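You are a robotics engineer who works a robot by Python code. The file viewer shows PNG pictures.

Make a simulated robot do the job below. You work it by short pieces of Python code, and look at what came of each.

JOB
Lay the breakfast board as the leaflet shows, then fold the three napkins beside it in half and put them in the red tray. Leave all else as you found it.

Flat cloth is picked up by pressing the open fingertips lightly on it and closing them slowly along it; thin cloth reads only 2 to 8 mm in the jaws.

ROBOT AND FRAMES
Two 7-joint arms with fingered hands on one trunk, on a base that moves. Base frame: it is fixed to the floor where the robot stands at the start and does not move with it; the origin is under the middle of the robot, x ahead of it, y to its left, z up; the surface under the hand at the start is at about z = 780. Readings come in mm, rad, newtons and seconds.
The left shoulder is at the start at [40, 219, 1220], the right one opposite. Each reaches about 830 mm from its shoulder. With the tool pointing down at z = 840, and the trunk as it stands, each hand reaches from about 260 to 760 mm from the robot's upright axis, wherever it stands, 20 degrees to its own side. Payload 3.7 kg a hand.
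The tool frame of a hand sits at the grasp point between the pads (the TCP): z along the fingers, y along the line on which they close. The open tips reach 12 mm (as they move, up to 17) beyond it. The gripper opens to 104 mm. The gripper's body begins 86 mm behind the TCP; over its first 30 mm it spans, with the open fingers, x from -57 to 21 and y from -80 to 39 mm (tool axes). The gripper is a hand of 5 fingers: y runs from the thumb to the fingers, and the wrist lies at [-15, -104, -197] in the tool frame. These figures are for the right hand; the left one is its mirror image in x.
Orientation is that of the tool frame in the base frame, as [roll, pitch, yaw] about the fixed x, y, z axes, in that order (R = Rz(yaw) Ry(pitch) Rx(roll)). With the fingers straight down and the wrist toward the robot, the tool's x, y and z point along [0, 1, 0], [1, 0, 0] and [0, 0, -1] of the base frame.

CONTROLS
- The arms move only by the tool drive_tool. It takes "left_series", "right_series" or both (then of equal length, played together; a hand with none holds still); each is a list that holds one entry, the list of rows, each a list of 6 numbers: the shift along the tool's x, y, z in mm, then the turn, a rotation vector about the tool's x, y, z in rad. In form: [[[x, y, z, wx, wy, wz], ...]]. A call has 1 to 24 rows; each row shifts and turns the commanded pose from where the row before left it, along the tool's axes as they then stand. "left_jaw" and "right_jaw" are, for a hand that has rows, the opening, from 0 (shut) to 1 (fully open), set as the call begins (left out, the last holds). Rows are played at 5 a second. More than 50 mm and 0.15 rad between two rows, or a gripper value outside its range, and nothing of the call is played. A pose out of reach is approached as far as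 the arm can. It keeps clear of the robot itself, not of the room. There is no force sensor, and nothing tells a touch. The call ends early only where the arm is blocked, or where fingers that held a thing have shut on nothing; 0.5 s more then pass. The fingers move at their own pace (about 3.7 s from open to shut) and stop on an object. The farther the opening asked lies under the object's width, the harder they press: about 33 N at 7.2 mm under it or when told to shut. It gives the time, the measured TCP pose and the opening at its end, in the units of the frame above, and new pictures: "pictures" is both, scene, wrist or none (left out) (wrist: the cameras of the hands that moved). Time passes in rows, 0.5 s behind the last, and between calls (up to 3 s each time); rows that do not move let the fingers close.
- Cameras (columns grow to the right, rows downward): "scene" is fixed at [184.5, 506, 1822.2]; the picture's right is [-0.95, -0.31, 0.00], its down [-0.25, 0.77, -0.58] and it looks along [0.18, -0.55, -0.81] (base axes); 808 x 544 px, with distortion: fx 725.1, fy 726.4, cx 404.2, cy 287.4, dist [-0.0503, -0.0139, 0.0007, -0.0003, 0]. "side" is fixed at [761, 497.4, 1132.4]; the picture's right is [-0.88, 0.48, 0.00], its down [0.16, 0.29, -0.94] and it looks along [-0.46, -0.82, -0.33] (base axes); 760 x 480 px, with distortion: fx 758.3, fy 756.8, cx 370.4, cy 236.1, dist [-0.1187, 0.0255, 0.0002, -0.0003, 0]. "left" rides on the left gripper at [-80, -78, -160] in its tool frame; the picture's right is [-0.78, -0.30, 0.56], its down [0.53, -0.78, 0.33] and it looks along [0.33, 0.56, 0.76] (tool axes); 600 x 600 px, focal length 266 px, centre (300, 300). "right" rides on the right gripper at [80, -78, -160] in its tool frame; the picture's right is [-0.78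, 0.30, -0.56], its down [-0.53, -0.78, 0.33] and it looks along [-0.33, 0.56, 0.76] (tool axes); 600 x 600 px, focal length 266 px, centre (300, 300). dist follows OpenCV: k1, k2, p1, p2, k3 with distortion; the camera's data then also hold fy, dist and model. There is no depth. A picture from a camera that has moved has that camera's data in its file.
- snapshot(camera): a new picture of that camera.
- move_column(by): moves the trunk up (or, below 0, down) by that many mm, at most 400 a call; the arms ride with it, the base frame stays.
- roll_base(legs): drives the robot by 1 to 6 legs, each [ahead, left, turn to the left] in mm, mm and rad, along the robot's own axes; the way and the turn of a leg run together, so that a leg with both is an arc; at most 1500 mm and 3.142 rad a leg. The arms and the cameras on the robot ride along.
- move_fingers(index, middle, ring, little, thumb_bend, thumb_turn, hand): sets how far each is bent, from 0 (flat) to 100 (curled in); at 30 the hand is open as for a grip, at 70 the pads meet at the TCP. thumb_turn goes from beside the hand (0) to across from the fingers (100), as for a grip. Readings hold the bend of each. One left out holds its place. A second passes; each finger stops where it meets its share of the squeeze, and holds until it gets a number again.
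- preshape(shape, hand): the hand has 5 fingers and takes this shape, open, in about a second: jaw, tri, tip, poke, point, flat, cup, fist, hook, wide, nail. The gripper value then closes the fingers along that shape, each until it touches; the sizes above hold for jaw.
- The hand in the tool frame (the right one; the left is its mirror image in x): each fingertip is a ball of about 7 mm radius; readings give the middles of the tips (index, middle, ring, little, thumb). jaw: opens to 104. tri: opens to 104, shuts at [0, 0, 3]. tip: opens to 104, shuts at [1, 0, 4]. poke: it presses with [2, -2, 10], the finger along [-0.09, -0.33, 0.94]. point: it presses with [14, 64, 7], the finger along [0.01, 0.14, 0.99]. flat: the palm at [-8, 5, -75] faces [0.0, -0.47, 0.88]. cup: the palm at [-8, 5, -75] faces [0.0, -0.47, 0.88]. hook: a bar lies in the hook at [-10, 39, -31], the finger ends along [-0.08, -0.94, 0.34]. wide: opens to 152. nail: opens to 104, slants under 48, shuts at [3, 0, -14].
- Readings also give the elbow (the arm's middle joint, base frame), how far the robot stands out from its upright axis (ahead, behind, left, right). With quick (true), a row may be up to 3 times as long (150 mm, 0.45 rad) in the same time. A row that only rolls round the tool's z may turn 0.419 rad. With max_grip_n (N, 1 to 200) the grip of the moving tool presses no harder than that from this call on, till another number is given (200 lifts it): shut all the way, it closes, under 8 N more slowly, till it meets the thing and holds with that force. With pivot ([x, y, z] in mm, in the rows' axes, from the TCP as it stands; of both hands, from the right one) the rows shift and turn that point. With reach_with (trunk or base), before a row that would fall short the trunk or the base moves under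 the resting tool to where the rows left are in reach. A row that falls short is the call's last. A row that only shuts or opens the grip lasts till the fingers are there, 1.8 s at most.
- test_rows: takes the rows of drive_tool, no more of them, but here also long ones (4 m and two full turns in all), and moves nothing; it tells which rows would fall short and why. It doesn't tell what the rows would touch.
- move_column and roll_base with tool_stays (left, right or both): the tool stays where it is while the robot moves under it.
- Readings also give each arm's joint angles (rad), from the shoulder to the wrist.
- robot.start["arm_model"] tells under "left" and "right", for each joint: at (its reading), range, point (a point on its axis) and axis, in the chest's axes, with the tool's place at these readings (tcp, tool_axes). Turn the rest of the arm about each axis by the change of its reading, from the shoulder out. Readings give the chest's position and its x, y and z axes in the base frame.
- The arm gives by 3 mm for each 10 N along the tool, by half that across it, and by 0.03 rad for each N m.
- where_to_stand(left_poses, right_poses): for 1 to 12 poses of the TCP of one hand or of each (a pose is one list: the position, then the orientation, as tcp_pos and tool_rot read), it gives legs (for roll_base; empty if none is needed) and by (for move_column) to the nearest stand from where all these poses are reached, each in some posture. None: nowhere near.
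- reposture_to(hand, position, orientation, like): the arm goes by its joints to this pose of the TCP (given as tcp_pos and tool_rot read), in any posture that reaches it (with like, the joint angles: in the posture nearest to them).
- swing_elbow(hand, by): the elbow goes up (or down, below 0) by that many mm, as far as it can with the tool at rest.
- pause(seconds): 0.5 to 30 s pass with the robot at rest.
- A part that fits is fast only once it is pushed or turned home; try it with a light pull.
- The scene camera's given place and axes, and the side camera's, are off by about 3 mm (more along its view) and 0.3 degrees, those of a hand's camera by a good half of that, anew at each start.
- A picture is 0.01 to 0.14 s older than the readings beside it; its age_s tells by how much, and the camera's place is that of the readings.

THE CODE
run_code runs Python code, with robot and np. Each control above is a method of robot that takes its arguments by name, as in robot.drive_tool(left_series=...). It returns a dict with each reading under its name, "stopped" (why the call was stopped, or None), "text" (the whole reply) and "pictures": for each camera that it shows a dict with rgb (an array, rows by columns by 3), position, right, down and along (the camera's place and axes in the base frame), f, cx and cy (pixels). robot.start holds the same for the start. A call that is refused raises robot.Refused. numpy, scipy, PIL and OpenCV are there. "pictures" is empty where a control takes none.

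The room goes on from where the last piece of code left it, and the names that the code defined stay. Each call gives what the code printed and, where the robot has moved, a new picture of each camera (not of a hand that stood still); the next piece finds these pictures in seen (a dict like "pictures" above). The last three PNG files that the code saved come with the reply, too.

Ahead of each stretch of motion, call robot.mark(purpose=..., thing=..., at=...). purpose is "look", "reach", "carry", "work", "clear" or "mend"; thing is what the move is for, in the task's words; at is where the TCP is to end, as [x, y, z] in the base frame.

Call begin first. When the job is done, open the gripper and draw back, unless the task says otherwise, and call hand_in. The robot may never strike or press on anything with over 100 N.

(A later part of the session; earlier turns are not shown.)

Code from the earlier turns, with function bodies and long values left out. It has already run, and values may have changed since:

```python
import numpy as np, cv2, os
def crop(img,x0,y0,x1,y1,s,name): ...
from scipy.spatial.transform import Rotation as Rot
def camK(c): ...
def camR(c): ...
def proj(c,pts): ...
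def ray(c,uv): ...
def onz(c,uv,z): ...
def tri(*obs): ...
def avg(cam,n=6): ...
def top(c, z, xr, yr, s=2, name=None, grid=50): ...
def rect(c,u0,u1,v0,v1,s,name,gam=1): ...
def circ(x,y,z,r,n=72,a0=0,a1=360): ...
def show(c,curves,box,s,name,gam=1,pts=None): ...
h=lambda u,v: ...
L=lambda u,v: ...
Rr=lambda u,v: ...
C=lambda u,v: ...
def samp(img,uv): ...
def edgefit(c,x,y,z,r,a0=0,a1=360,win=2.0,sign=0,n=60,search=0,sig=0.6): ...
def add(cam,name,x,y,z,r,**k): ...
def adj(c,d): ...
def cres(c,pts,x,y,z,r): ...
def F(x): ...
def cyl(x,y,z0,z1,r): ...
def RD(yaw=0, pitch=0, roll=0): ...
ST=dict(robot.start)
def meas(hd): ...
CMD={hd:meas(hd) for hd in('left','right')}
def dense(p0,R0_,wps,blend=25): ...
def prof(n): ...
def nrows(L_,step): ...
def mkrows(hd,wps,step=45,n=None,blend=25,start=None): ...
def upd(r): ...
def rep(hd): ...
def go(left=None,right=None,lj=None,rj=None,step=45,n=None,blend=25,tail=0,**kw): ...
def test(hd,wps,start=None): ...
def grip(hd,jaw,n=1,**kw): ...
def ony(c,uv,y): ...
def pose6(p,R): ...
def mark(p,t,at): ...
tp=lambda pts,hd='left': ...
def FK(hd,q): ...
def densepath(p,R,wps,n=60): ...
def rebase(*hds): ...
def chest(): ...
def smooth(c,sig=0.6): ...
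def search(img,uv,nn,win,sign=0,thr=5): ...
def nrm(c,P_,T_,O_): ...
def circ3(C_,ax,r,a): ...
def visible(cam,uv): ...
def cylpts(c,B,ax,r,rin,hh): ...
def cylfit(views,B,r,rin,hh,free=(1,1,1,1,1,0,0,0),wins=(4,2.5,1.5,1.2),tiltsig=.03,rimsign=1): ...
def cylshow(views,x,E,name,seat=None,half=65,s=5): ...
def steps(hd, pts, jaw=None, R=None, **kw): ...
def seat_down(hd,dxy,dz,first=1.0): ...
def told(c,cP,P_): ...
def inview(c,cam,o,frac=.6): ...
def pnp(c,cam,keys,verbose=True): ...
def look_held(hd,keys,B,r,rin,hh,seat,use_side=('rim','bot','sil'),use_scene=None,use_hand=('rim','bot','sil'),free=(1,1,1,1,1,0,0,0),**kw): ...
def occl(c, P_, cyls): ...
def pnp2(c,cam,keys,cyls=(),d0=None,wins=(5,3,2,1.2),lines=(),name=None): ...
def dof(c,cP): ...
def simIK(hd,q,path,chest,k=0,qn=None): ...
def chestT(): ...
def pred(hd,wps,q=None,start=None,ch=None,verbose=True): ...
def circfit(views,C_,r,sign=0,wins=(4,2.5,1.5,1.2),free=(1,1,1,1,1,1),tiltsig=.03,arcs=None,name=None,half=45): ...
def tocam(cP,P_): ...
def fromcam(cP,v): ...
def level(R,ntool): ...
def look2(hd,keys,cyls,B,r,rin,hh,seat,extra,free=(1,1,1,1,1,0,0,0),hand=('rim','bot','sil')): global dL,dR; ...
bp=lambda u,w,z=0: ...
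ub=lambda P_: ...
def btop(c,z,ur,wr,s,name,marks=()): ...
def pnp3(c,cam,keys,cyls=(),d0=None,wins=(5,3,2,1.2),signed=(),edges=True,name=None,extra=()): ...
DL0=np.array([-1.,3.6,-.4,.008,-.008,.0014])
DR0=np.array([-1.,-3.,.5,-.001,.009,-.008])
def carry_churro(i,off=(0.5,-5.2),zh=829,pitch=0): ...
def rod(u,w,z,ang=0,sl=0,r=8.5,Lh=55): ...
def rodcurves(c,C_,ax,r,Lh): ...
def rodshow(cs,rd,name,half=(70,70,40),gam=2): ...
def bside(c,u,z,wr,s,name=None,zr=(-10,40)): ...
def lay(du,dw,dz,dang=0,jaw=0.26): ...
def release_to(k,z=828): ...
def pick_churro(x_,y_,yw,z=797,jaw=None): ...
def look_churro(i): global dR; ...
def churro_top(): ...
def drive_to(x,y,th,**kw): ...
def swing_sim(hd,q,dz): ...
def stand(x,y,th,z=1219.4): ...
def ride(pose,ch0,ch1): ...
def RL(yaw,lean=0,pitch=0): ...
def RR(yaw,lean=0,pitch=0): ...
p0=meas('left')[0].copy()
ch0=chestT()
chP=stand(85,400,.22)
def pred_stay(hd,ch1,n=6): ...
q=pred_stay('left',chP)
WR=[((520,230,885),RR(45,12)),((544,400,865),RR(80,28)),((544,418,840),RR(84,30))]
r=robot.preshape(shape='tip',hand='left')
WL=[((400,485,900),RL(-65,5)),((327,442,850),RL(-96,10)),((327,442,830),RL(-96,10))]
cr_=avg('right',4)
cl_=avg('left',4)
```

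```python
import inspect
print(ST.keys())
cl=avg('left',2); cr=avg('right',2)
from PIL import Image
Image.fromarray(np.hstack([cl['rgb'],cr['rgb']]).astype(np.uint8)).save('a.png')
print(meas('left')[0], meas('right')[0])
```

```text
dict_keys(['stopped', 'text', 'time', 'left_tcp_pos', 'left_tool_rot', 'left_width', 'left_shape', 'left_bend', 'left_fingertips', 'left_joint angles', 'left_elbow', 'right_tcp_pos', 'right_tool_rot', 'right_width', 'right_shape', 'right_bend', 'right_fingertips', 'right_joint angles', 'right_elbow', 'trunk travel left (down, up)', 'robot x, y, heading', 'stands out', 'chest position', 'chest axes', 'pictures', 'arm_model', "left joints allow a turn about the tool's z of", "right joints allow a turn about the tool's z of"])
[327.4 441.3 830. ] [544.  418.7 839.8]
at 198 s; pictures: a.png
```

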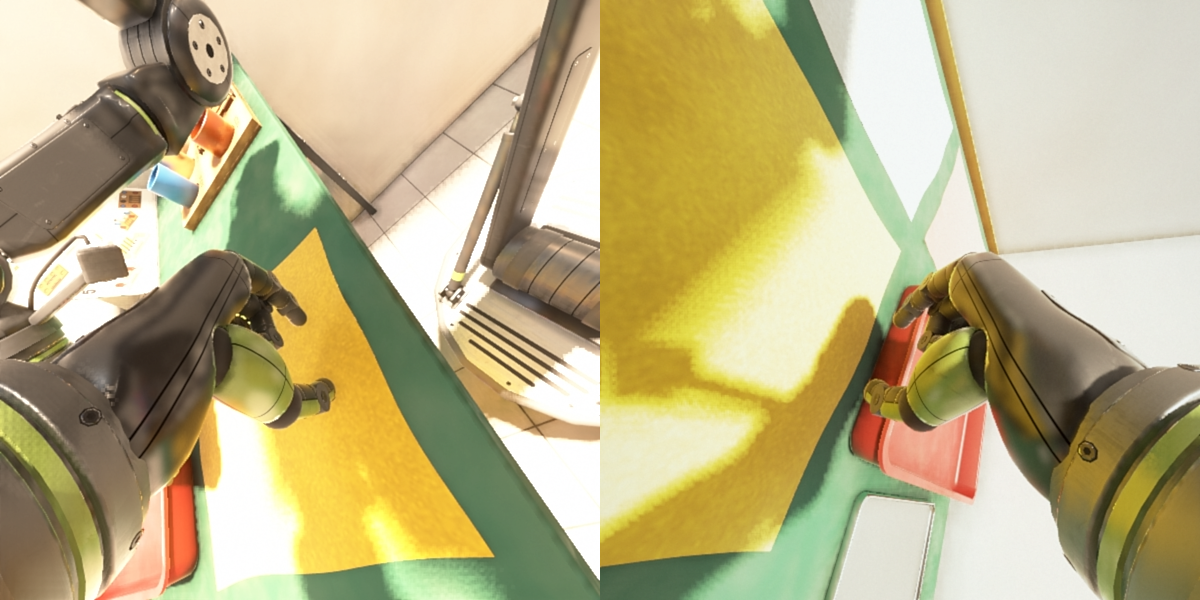

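```python
for hd in ('left','right'):
    p,R=meas(hd); ft=np.array(ST[hd+'_fingertips']); print(hd,ST[hd+'_bend'],ft.round(1)); 
    print((ft@R.T).round(1))
print(ST['text'][:1500])
```

```text
left [53.0, 93.0, 95.0, 96.0, 53.0, 100.0] [[ -0.4  28.7   4.4]
 [ 10.2  -3.8 -46.6]
 [ 25.   -7.2 -54.9]
 [ 36.3  -8.2 -62. ]
 [  0.5 -29.5   3. ]]
[[ -2.6 -28.6  -4.5]
 [  2.2   3.4  47.7]
 [ 15.6   5.4  58.5]
 [ 25.6   5.4  67.4]
 [  4.1  29.2  -2.8]]
right [53.0, 93.0, 95.0, 96.0, 52.0, 100.0] [[ -0.2  27.9   4.5]
 [ -9.2  -3.9 -47.8]
 [-24.7  -6.3 -54. ]
 [-36.4  -7.4 -61. ]
 [  0.3 -29.6   3.2]]
[[  5.3  27.5  -3.9]
 [-16.   -2.2  46.1]
 [ -5.9  -5.6  59.2]
 [  0.7  -7.3  71. ]
 [ -1.8 -29.6  -2.9]]
time: 197.7
left_tcp_pos: [327.4, 441.3, 830.0]
left_tool_rot: [-3.138, -0.176, -0.104]
left_width: 44.5
left_shape: tip
left_bend: [53.0, 93.0, 95.0, 96.0, 53.0, 100.0]
left_fingertips: [[-0.4, 28.7, 4.4], [10.2, -3.8, -46.6], [25.0, -7.2, -54.9], [36.3, -8.2, -62.0], [0.5, -29.5, 3.0]]
left_joint angles: [0.656, 0.595, -1.363, 2.189, 0.913, -1.052, -0.527]
left_elbow: [208.3, 817.9, 1005.2]
right_tcp_pos: [544.0, 418.7, 839.8]
right_tool_rot: [-3.139, 0.518, 3.039]
right_width: 44.5
right_shape: tip
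right_bend: [53.0, 93.0, 95.0, 96.0, 52.0, 100.0]
right_fingertips: [[-0.2, 27.9, 4.5], [-9.2, -3.9, -47.8], [-24.7, -6.3, -54.0], [-36.4, -7.4, -61.0], [0.3, -29.6, 3.2]]
right_joint angles: [0.154, 0.3, -0.471, 2.005, 0.417, -1.18, -0.824]
right_elbow: [253.9, 126.0, 920.1]
left joints allow a turn about the tool's z of: [3.84, -1.571]
trunk travel left (down, up): [-456.0, 15.0]
robot x, y, heading: [84.1, 401.3, 0.223]
stands out: [480.0, 300.0, 450.0, 380.0]
chest position: [87.7, 401.0, 1218.3]
chest axes: [[0.976, 0.2179, -0.0013], [-0.218, 0.976, 0.0], [0.0012, 0.0003, 1.0]]
at 198 s; pictures: none, as the robot has not moved
```

```python
rebase()
mark('reach','yellow napkin',(325,440,790))
r=go(left=[((325.5,440,802),RL(-96,10)),((325,440,791),None)],right=[((554,421,807),RR(84,30)),((554,421,795),None)],n=5,blend=5,tail=1)
print(meas('left')[0],meas('right')[0], ST['left_bend'],ST['right_bend'],ST['left_width'],ST['right_width'])
```

```text
left t 199.4 pos [324.7 439.6 792.7] err [-0.3 -0.4  1.7] [-0.008 -0.005  0.003] w 43.6 q [0.599, 0.595, -1.4, 2.1, 0.874, -0.955, -0.593] stop None
right t 199.4 pos [553.5 421.7 797.2] err [-0.5  0.7  2.2] [ 0.007 -0.006  0.001] w 41.9 q [0.133, 0.297, -0.492, 1.868, 0.417, -1.018, -0.874] stop None
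[324.7 439.6 792.7] [553.5 421.7 797.2] [53.0, 93.0, 95.0, 96.0, 52.0, 100.0] [53.0, 93.0, 95.0, 96.0, 53.0, 100.0] 43.6 41.9
at 199 s; pictures: scene, right, left, side
```

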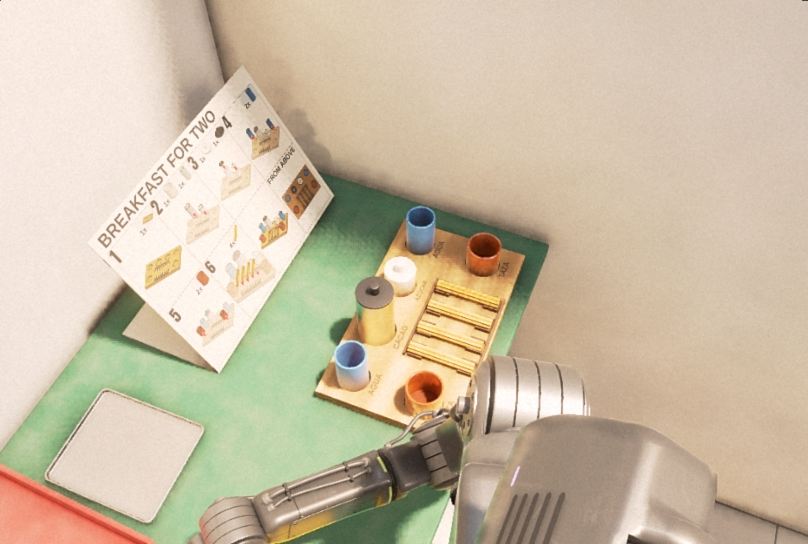

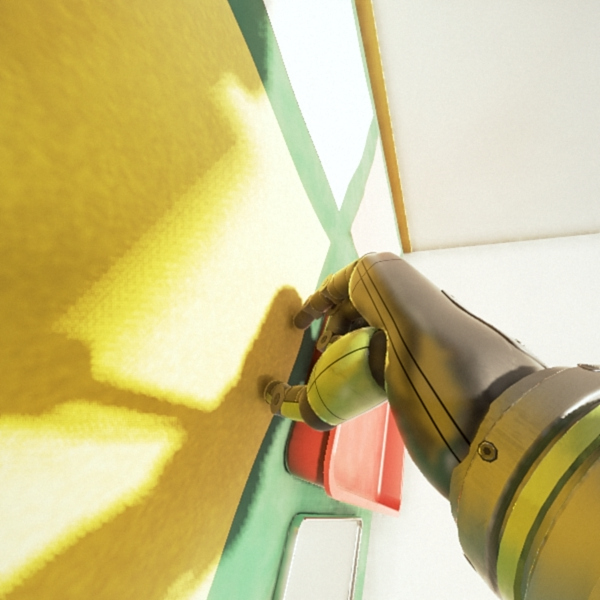

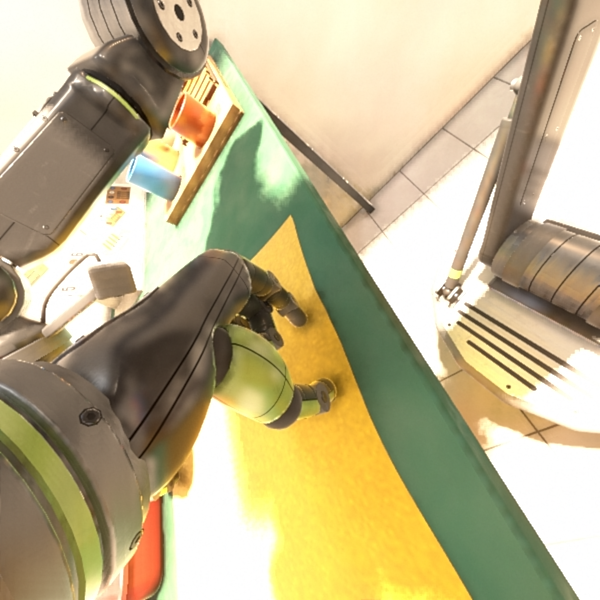

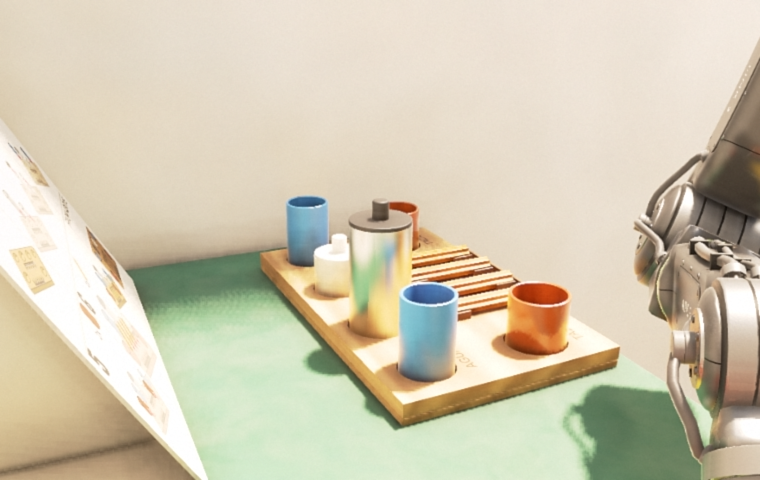

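```python
mark('work','yellow napkin',(325,440,791))
def both(lj,rj,n=1,**kw):
    r=robot.drive_tool(left_series=[[[0.]*6]*n],right_series=[[[0.]*6]*n],left_jaw=lj,right_jaw=rj,**kw); upd(r); rep('left'); rep('right'); return r
r=both(0,0,n=8,max_grip_n=7)
print(r['text'][:900])
```

```text
left t 203.3 pos [324.2 439.6 793.1] err [-0.8 -0.4  2.1] [-0.008 -0.001 -0.001] w 0.0 q [0.6, 0.593, -1.4, 2.1, 0.88, -0.958, -0.593] stop None
right t 203.3 pos [553.6 422.1 797.3] err [-0.4  1.1  2.3] [ 0.007 -0.008  0.001] w 0.0 q [0.134, 0.297, -0.492, 1.866, 0.417, -1.018, -0.874] stop None
time: 203.3
left_tcp_pos: [324.2, 439.6, 793.1]
left_tool_rot: [3.134, -0.176, -0.104]
left_width: 0.0
left_shape: tip
left_bend: [69.0, 100.0, 100.0, 100.0, 70.0, 100.0]
left_fingertips: [[-0.5, 5.1, 4.2], [9.2, -2.9, -57.6], [23.9, -5.6, -64.3], [36.0, -7.1, -69.4], [0.4, -5.5, 4.0]]
left_joint angles: [0.6, 0.593, -1.4, 2.1, 0.88, -0.958, -0.593]
left_elbow: [195.8, 814.9, 994.9]
right_tcp_pos: [553.6, 422.1, 797.3]
right_tool_rot: [3.133, 0.531, 3.034]
right_width: 0.0
right_shape: tip
right_bend: [70.0, 100.0, 100.0, 100.0, 70.0, 100.0]
right_fingertips: [[2.1, 2.8, 4.5], [-7.6, -2.5, -57.8], [-24.7, -4.2, -65.2], [-36.5, -5.0, -69.5], [-0.6, -6.5, 3.8]]
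right_joint angles: [0.134, 0.297, -0.492, 1.866, 0.417, -1.018, -0.874]
right_elbow: [248.1, 126.9, 918.2]
left joints allow a turn about the tool's z of: [3.84, -1.745]
right joints allow a turn about the tool's z of: [0.698, -3.8
at 203 s; pictures: scene, right, left, side
```

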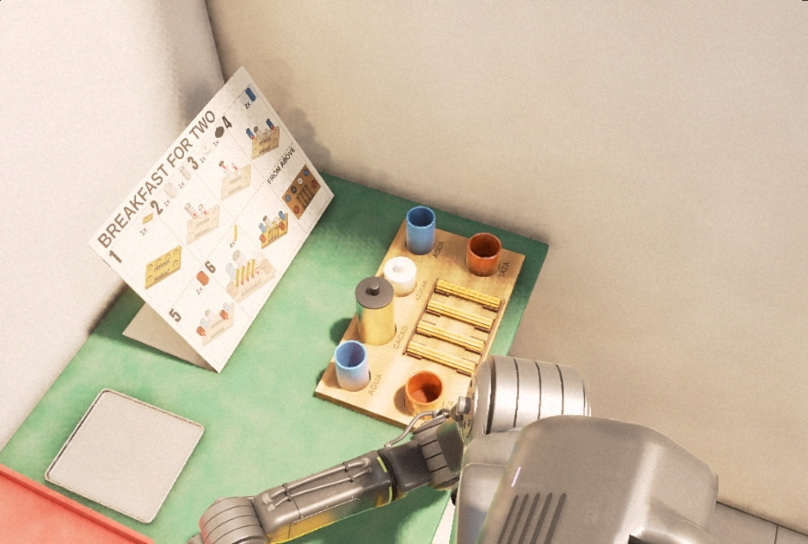

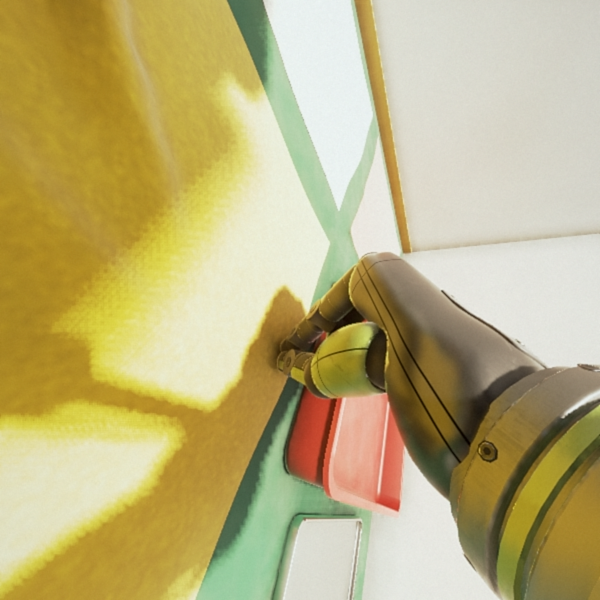

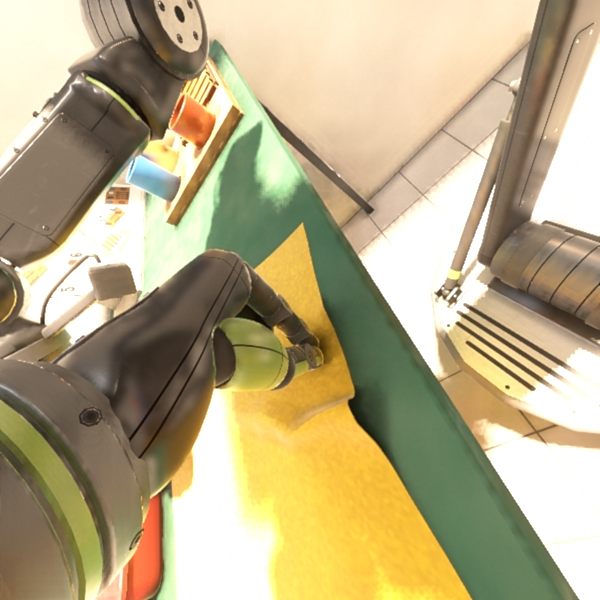

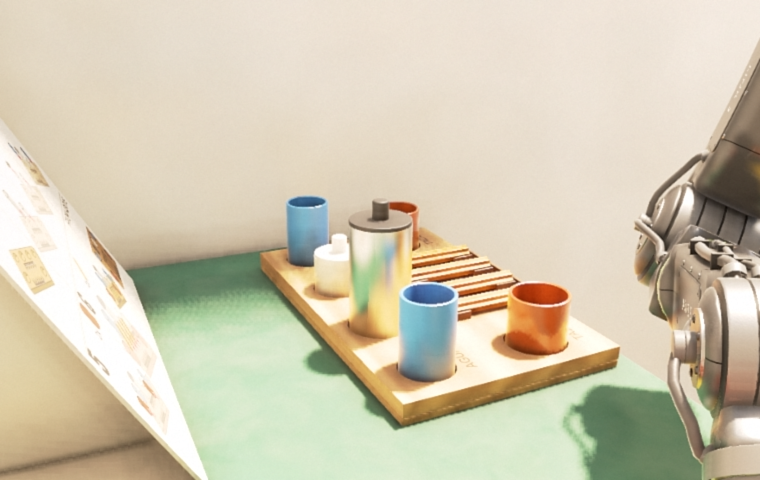

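```python
cl2=avg('left',4); cr2=avg('right',4)
a=cv2.resize(cl2['rgb'][260:480,220:440],None,fx=3.5,fy=3.5,interpolation=cv2.INTER_CUBIC)
b=cv2.resize(cr2['rgb'][240:460,180:400],None,fx=3.5,fy=3.5,interpolation=cv2.INTER_CUBIC)
Image.fromarray(np.hstack([a,b])).save('a.png')
t1=top(cl2,781,(240,620),(240,620),2); t2=top(cr2,785,(240,620),(240,620),2)
Image.fromarray(np.hstack([t1,t2])).save('b.png')
```

```text
at 203 s; pictures: a.png, b.png
```

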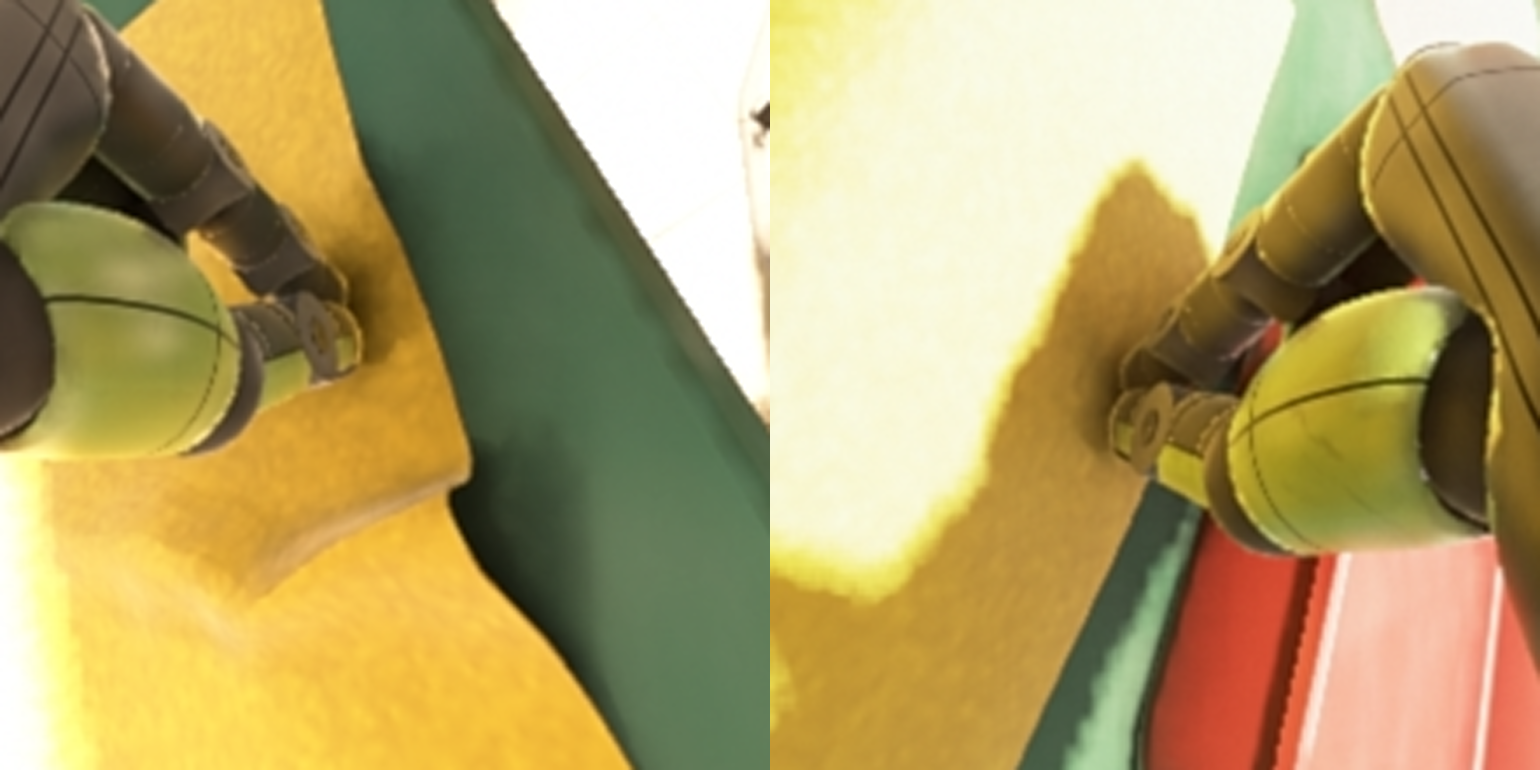

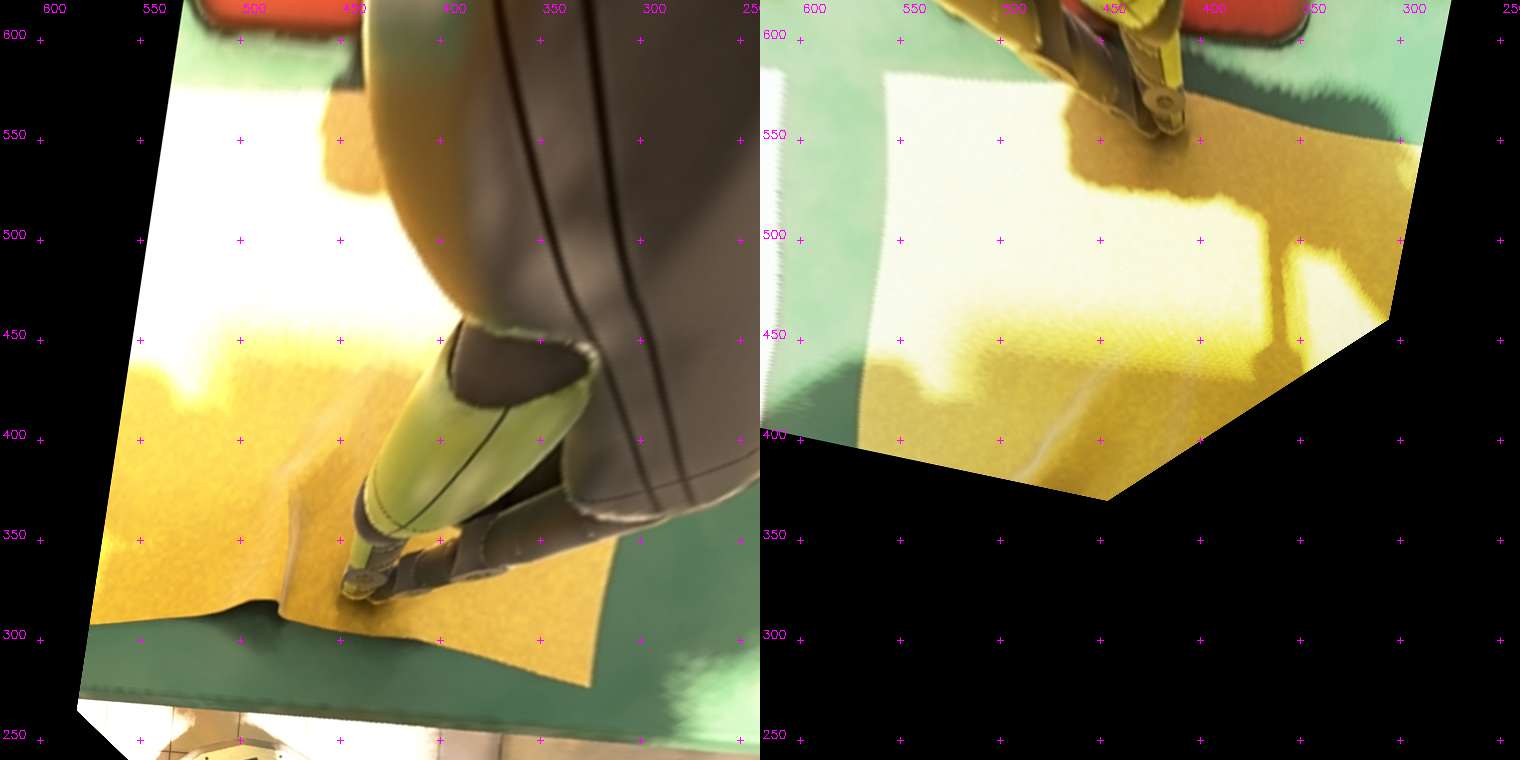

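```python
mark('mend','yellow napkin',(325,440,799))
def rows_to(hd,pts):
    p,Rc=CMD[hd]; rows=[]
    for w in pts:
        q,Q=(np.array(w[0],float),w[1]) if isinstance(w,tuple) and len(w)==2 else (np.array(w,float),Rc)
        rows.append(list(map(float,np.r_[Rc.T@(q-p),Rot.from_matrix(Rc.T@Q).as_rotvec()]))); p,Rc=q,Q
    return rows,(p,Rc)
def steps2(L,Rr,lj=None,rj=None,**kw):
    a={}; e={}
    for hd,pts,j in (('left',L,lj),('right',Rr,rj)):
        if pts is None: continue
        rows,e[hd]=rows_to(hd,pts); a[hd+'_series']=[rows]
        if j is not None: a[hd+'_jaw']=j
    r=robot.drive_tool(**a,**kw); upd(r)
    for hd in e: CMD[hd]=e[hd]; rep(hd)
    if r['stopped']: print(r['text'])
    return r
def tips(hd):
    p,R=meas(hd); ft=np.array(ST[hd+'_fingertips']); w=ft@R.T+p
    print(hd,'tool',ft[[0,4]].tolist(),'base',w[[0,4]].round(1).tolist()); return w
L=[(325,440,791)]*7+[(325,440,795),(325,440,799)]+[(325,440,799)]*4
Rr=[(554,421,799),(554,421,803)]+[(554,421,803)]*11
r=steps2(L,Rr,0.78,0.78,max_grip_n=12)
tips('left');tips('right')
cl2=avg('left',2); cr2=avg('right',2)
t1=top(cl2,782,(240,620),(240,620),2); t2=top(cr2,786,(240,620),(240,620),2)
Image.fromarray(np.hstack([t1,t2])).save('b.png')
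```

```text
left t 206.2 pos [325.5 440.3 799.6] err [0.5 0.3 0.6] [-0.004 -0.     0.002] w 78.3 q [0.609, 0.595, -1.393, 2.117, 0.883, -0.976, -0.581] stop None
right t 206.2 pos [554.2 420.7 802.9] err [ 0.2 -0.3 -0.1] [ 0.002 -0.002 -0.001] w 81.2 q [0.141, 0.3, -0.49, 1.883, 0.417, -1.044, -0.866] stop None
left tool [[-0.2, 46.6, 4.1], [-0.4, -48.1, 3.3]] base [[321.2, 393.9, 795.7], [330.6, 488.1, 796.1]]
right tool [[0.0, 49.0, 4.3], [0.1, -49.0, 2.8]] base [[561.5, 469.2, 799.3], [550.4, 371.8, 800.3]]
at 206 s; pictures: scene, right, left, side, b.png
```

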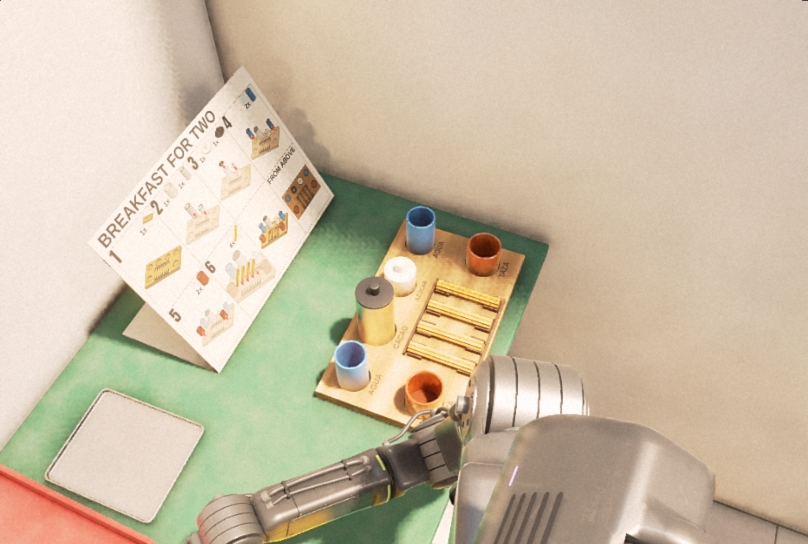

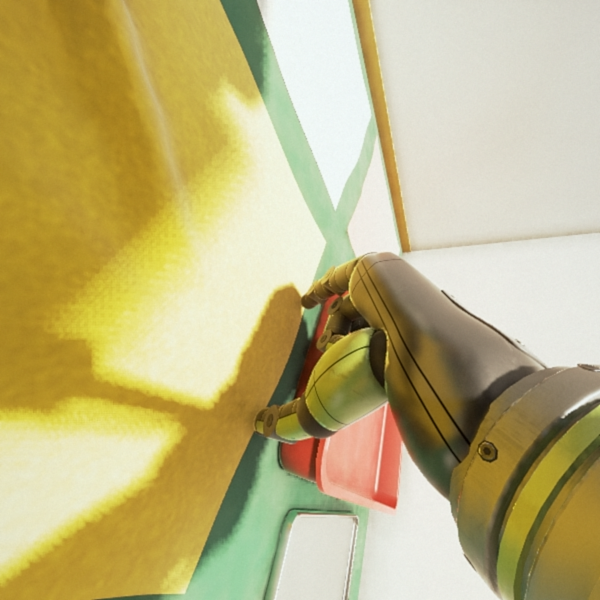

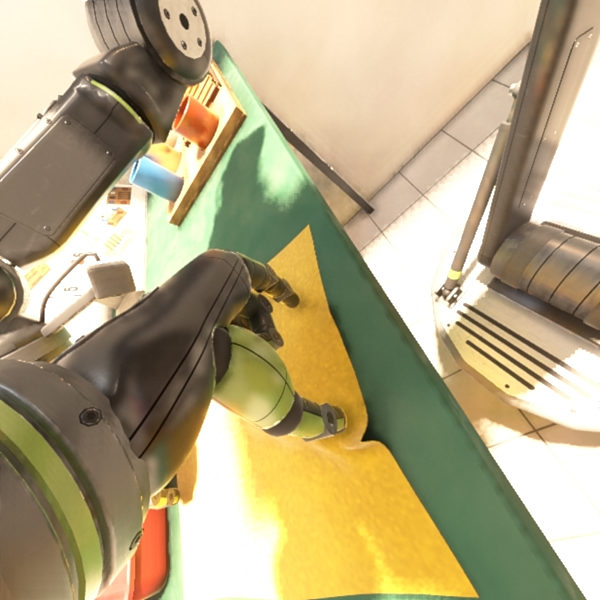

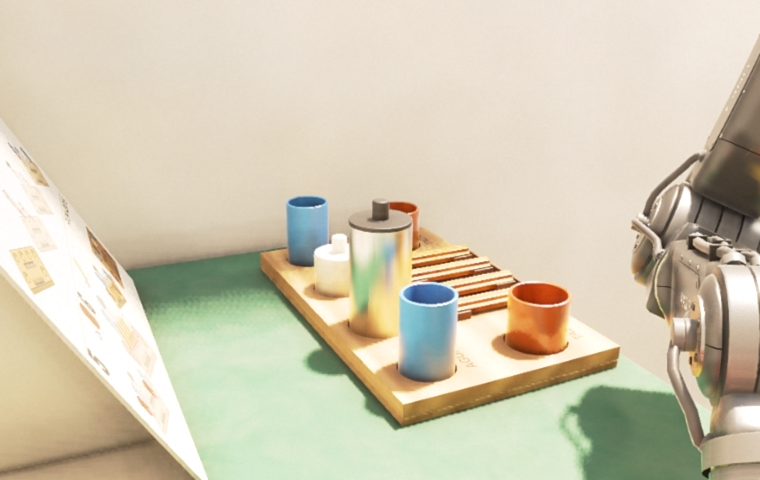

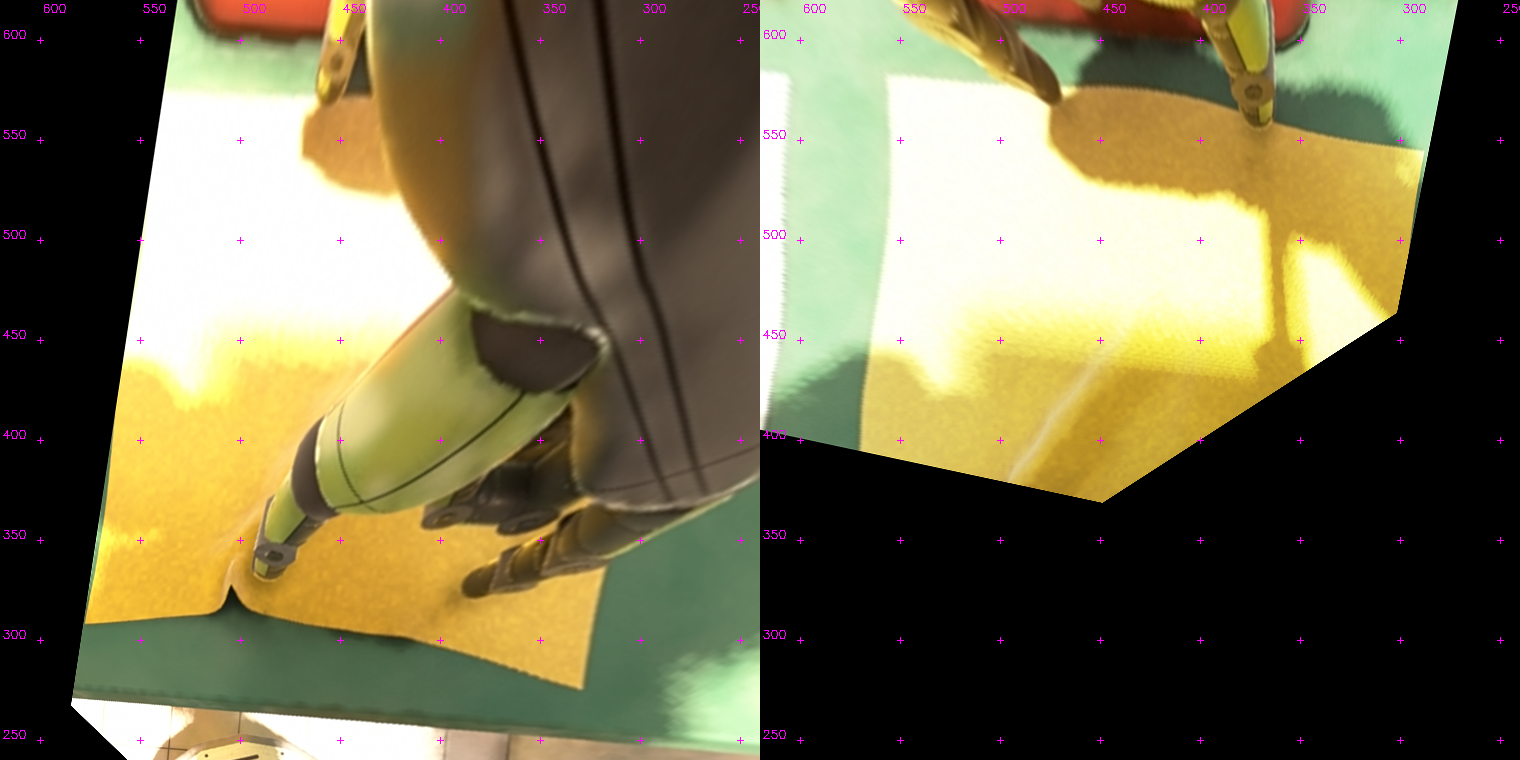

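```python
for pt in (0,0.5):
    print(pt,(np.array(ST['left_fingertips'])[[0,4]]@RL(-96,10,pt).T).round(1).tolist(),(np.array(ST['right_fingertips'])[[0,4]]@RR(83,30,pt).T).round(1).tolist())
mark('mend','yellow napkin',(323,414,790))
R1=RL(-96,10,0.2)
r=steps2([((325,437,794),R1),(325,436,789.5),(325,436,789.5),(324.5,430,789.5),(324,423,789.5),(323.5,416,789.5),(323,411,789.5)],None)
tips('left')
cl2=avg('left',2); cr2=avg('right',2)
t1=top(cl2,782,(240,620),(240,620),2); t2=top(cr2,786,(240,620),(240,620),2)
Image.fromarray(np.hstack([t1,t2])).save('b.png')
```

```text
0 [[-4.4, -46.4, -4.1], [5.2, 47.8, -3.3]] [[8.1, 48.4, -3.7], [-4.7, -48.8, -2.5]]
0.5 [[-4.4, -46.4, -3.7], [5.2, 47.8, -3.7]] [[8.1, 48.4, -3.3], [-4.7, -48.8, -2.9]]
left t 208.0 pos [323.6 412.2 791.9] err [0.6 1.2 2.4] [-0.007 -0.001 -0.   ] w 82.3 q [0.585, 0.508, -1.41, 2.072, 0.82, -0.99, -0.545] stop None
left tool [[-0.2, 46.6, 4.1], [0.1, -48.8, 2.8]] base [[319.2, 365.8, 788.3], [329.3, 460.6, 788.7]]
at 208 s; pictures: scene, left, side, b.png
```

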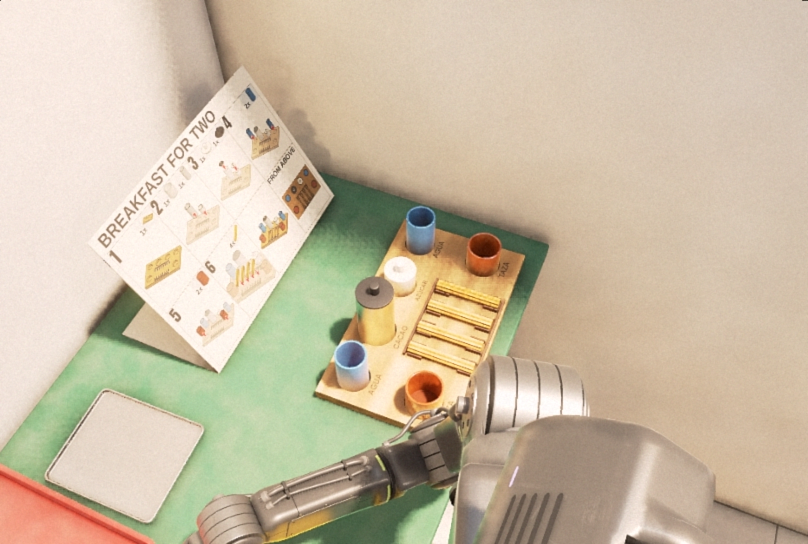

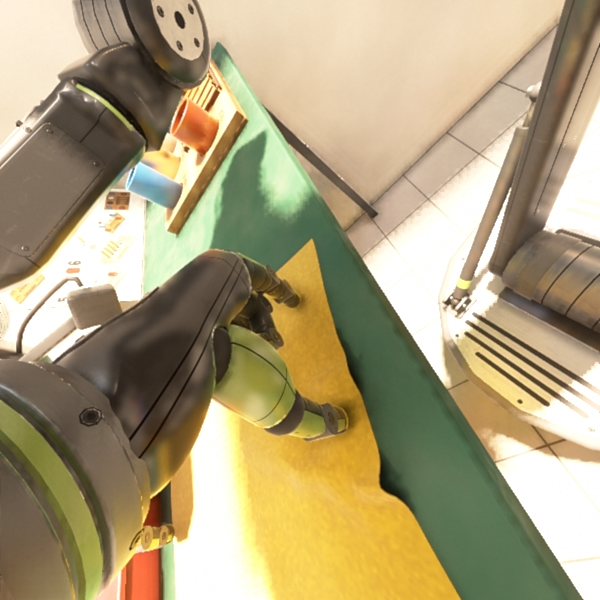

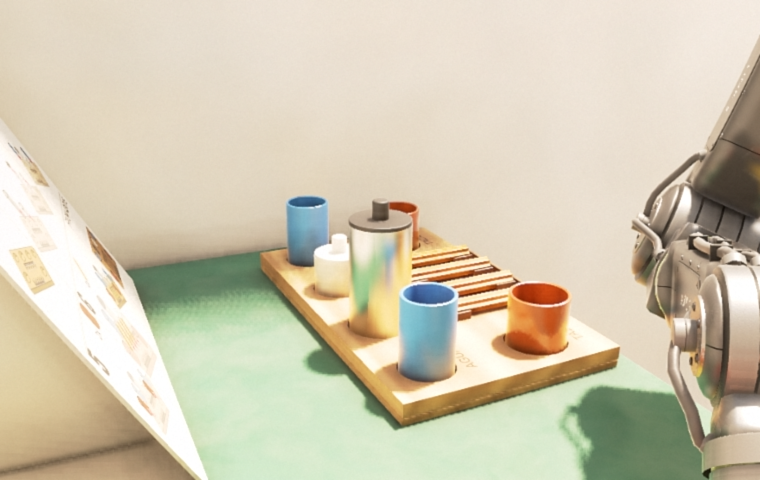

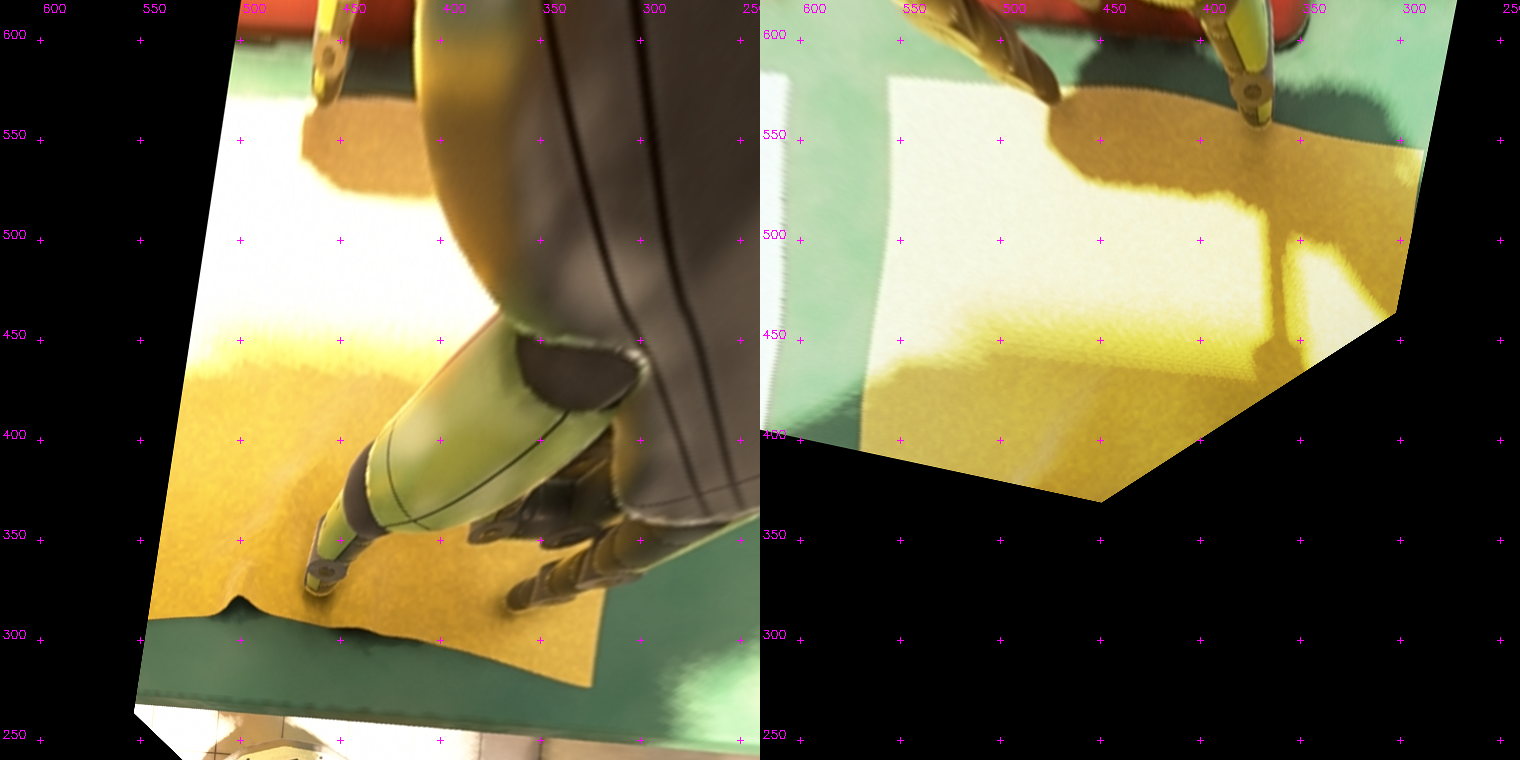

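```python
cl2=avg('left',10)
def enh(im,g=2.5):
    f=im.astype(float); m=cv2.GaussianBlur(f,(0,0),25); return np.clip(m+(f-m)*g,0,255).astype(np.uint8)
a=cv2.resize(cl2['rgb'][230:600,230:480],None,fx=3.6,fy=3.6,interpolation=cv2.INTER_CUBIC)
Image.fromarray(enh(a,2)).save('a.png')
t1=top(cl2,782,(265,420),(300,570),5.5,grid=20)
Image.fromarray(enh(t1,2)).save('b.png')
```

```text
at 208 s; pictures: a.png, b.png
```

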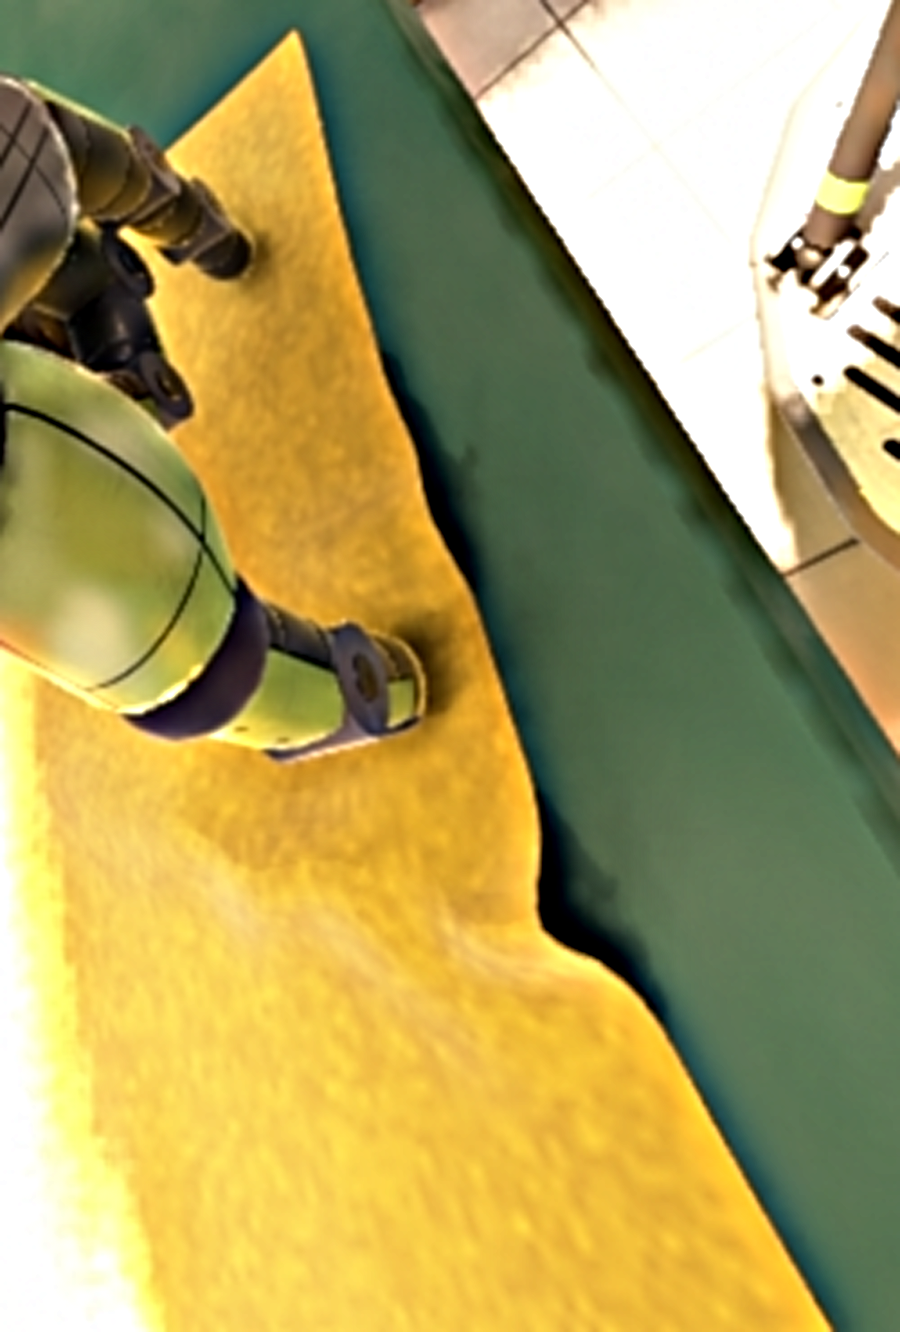

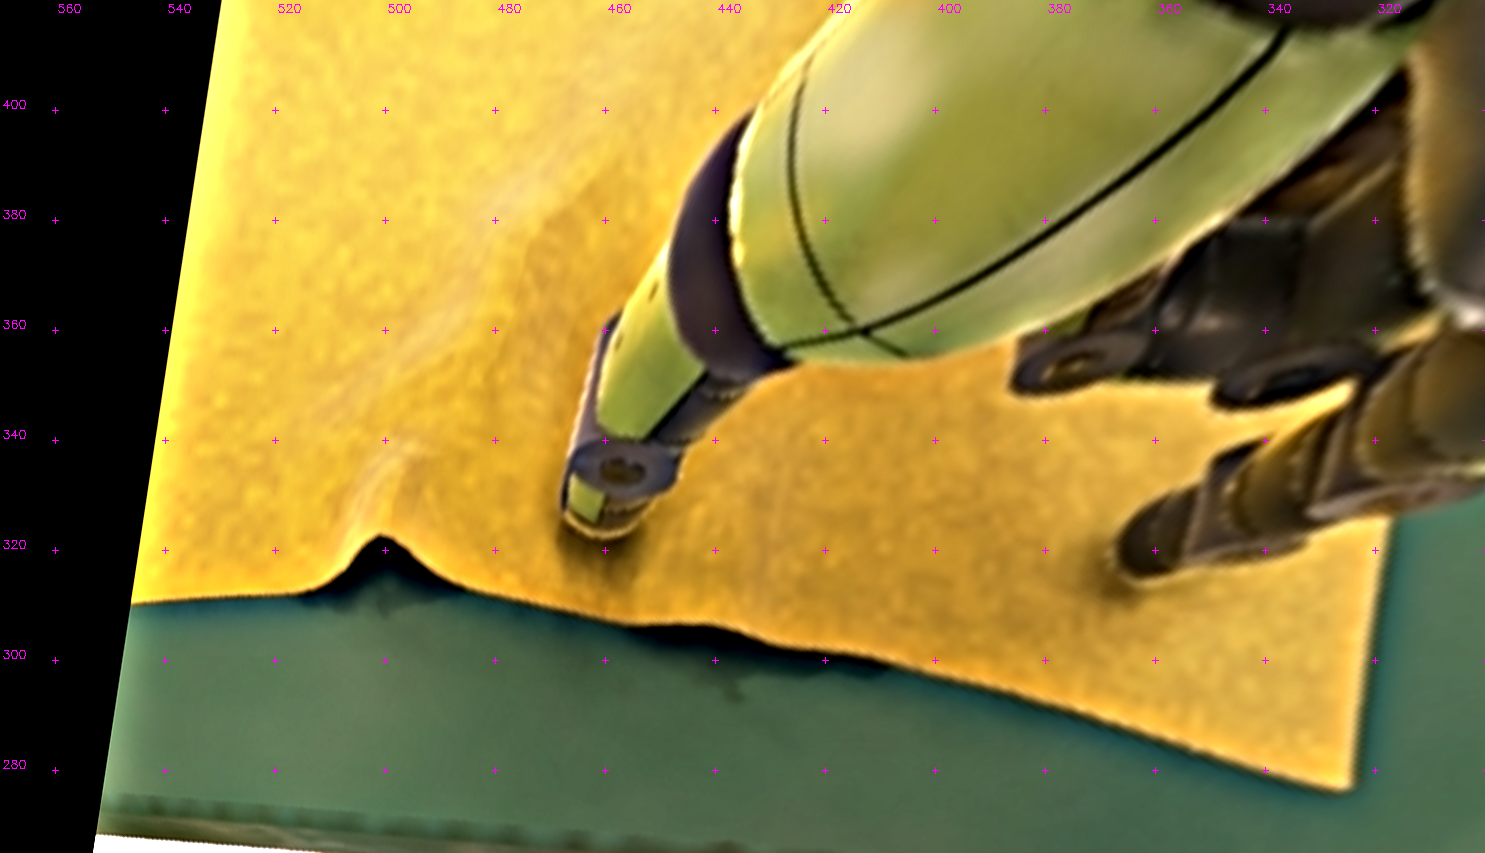

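```python
mark('reach','yellow napkin',(329,449.5,790))
RLn=RL(-98,10,0.8); RRn=RR(83,30,0.3)
L=[(323,411,797),((324,420,803),RLn),(327,440,806),(329,449.5,804),(329,449.5,796),(329,449.5,789.5),(329,449.5,789.5)]
Rr=[(554,421,803),((552,421.5,803),RRn),(549,422.5,803),(547,423,803),(547,423,798),(547,423,794),(547,423,794)]
r=steps2(L,Rr); tips('left'); tips('right')
mark('work','yellow napkin',(329,449.5,790))
r=both(0.45,0.45,n=2,max_grip_n=7); tips('left'); tips('right')
cl2=avg('left',3); cr2=avg('right',3)
t1=top(cl2,782,(240,620),(240,620),2); t2=top(cr2,786,(240,620),(240,620),2)
Image.fromarray(np.hstack([t1,t2])).save('b.png')
```

```text
left t 209.8 pos [328.3 449.3 791.3] err [-0.7 -0.2  1.8] [ 0.001 -0.004  0.002] w 79.4 q [0.62, 0.62, -1.401, 2.079, 0.953, -0.932, -0.679] stop None
right t 209.8 pos [547.1 423.5 796. ] err [0.1 0.5 2. ] [ 0.004 -0.008  0.001] w 80.7 q [0.105, 0.276, -0.485, 1.88, 0.379, -1.016, -0.866] stop None
left tool [[-0.4, 48.2, 4.7], [0.1, -48.8, 2.8]] base [[322.1, 401.4, 787.2], [335.6, 497.5, 788.0]]
right tool [[-0.9, 47.4, 3.2], [0.1, -49.0, 2.8]] base [[555.2, 470.3, 794.2], [542.5, 374.7, 793.0]]
left t 212.1 pos [329.4 450.9 792.1] err [0.4 1.4 2.6] [ 0.003 -0.008 -0.   ] w 39.0 q [0.623, 0.621, -1.4, 2.08, 0.951, -0.935, -0.679] stop None
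right t 212.1 pos [547.5 423.9 796.8] err [0.5 0.9 2.8] [ 0.003 -0.009 -0.   ] w 39.8 q [0.105, 0.276, -0.485, 1.883, 0.375, -1.019, -0.864] stop None
left tool [[-0.6, 18.5, 2.8], [1.1, -30.9, 1.9]] base [[326.7, 432.6, 789.4], [335.1, 481.3, 790.1]]
right tool [[0.3, 25.7, 3.3], [0.8, -25.4, 2.3]] base [[552.0, 449.3, 794.0], [544.9, 398.7, 794.2]]
at 212 s; pictures: scene, right, left, side, b.png
```

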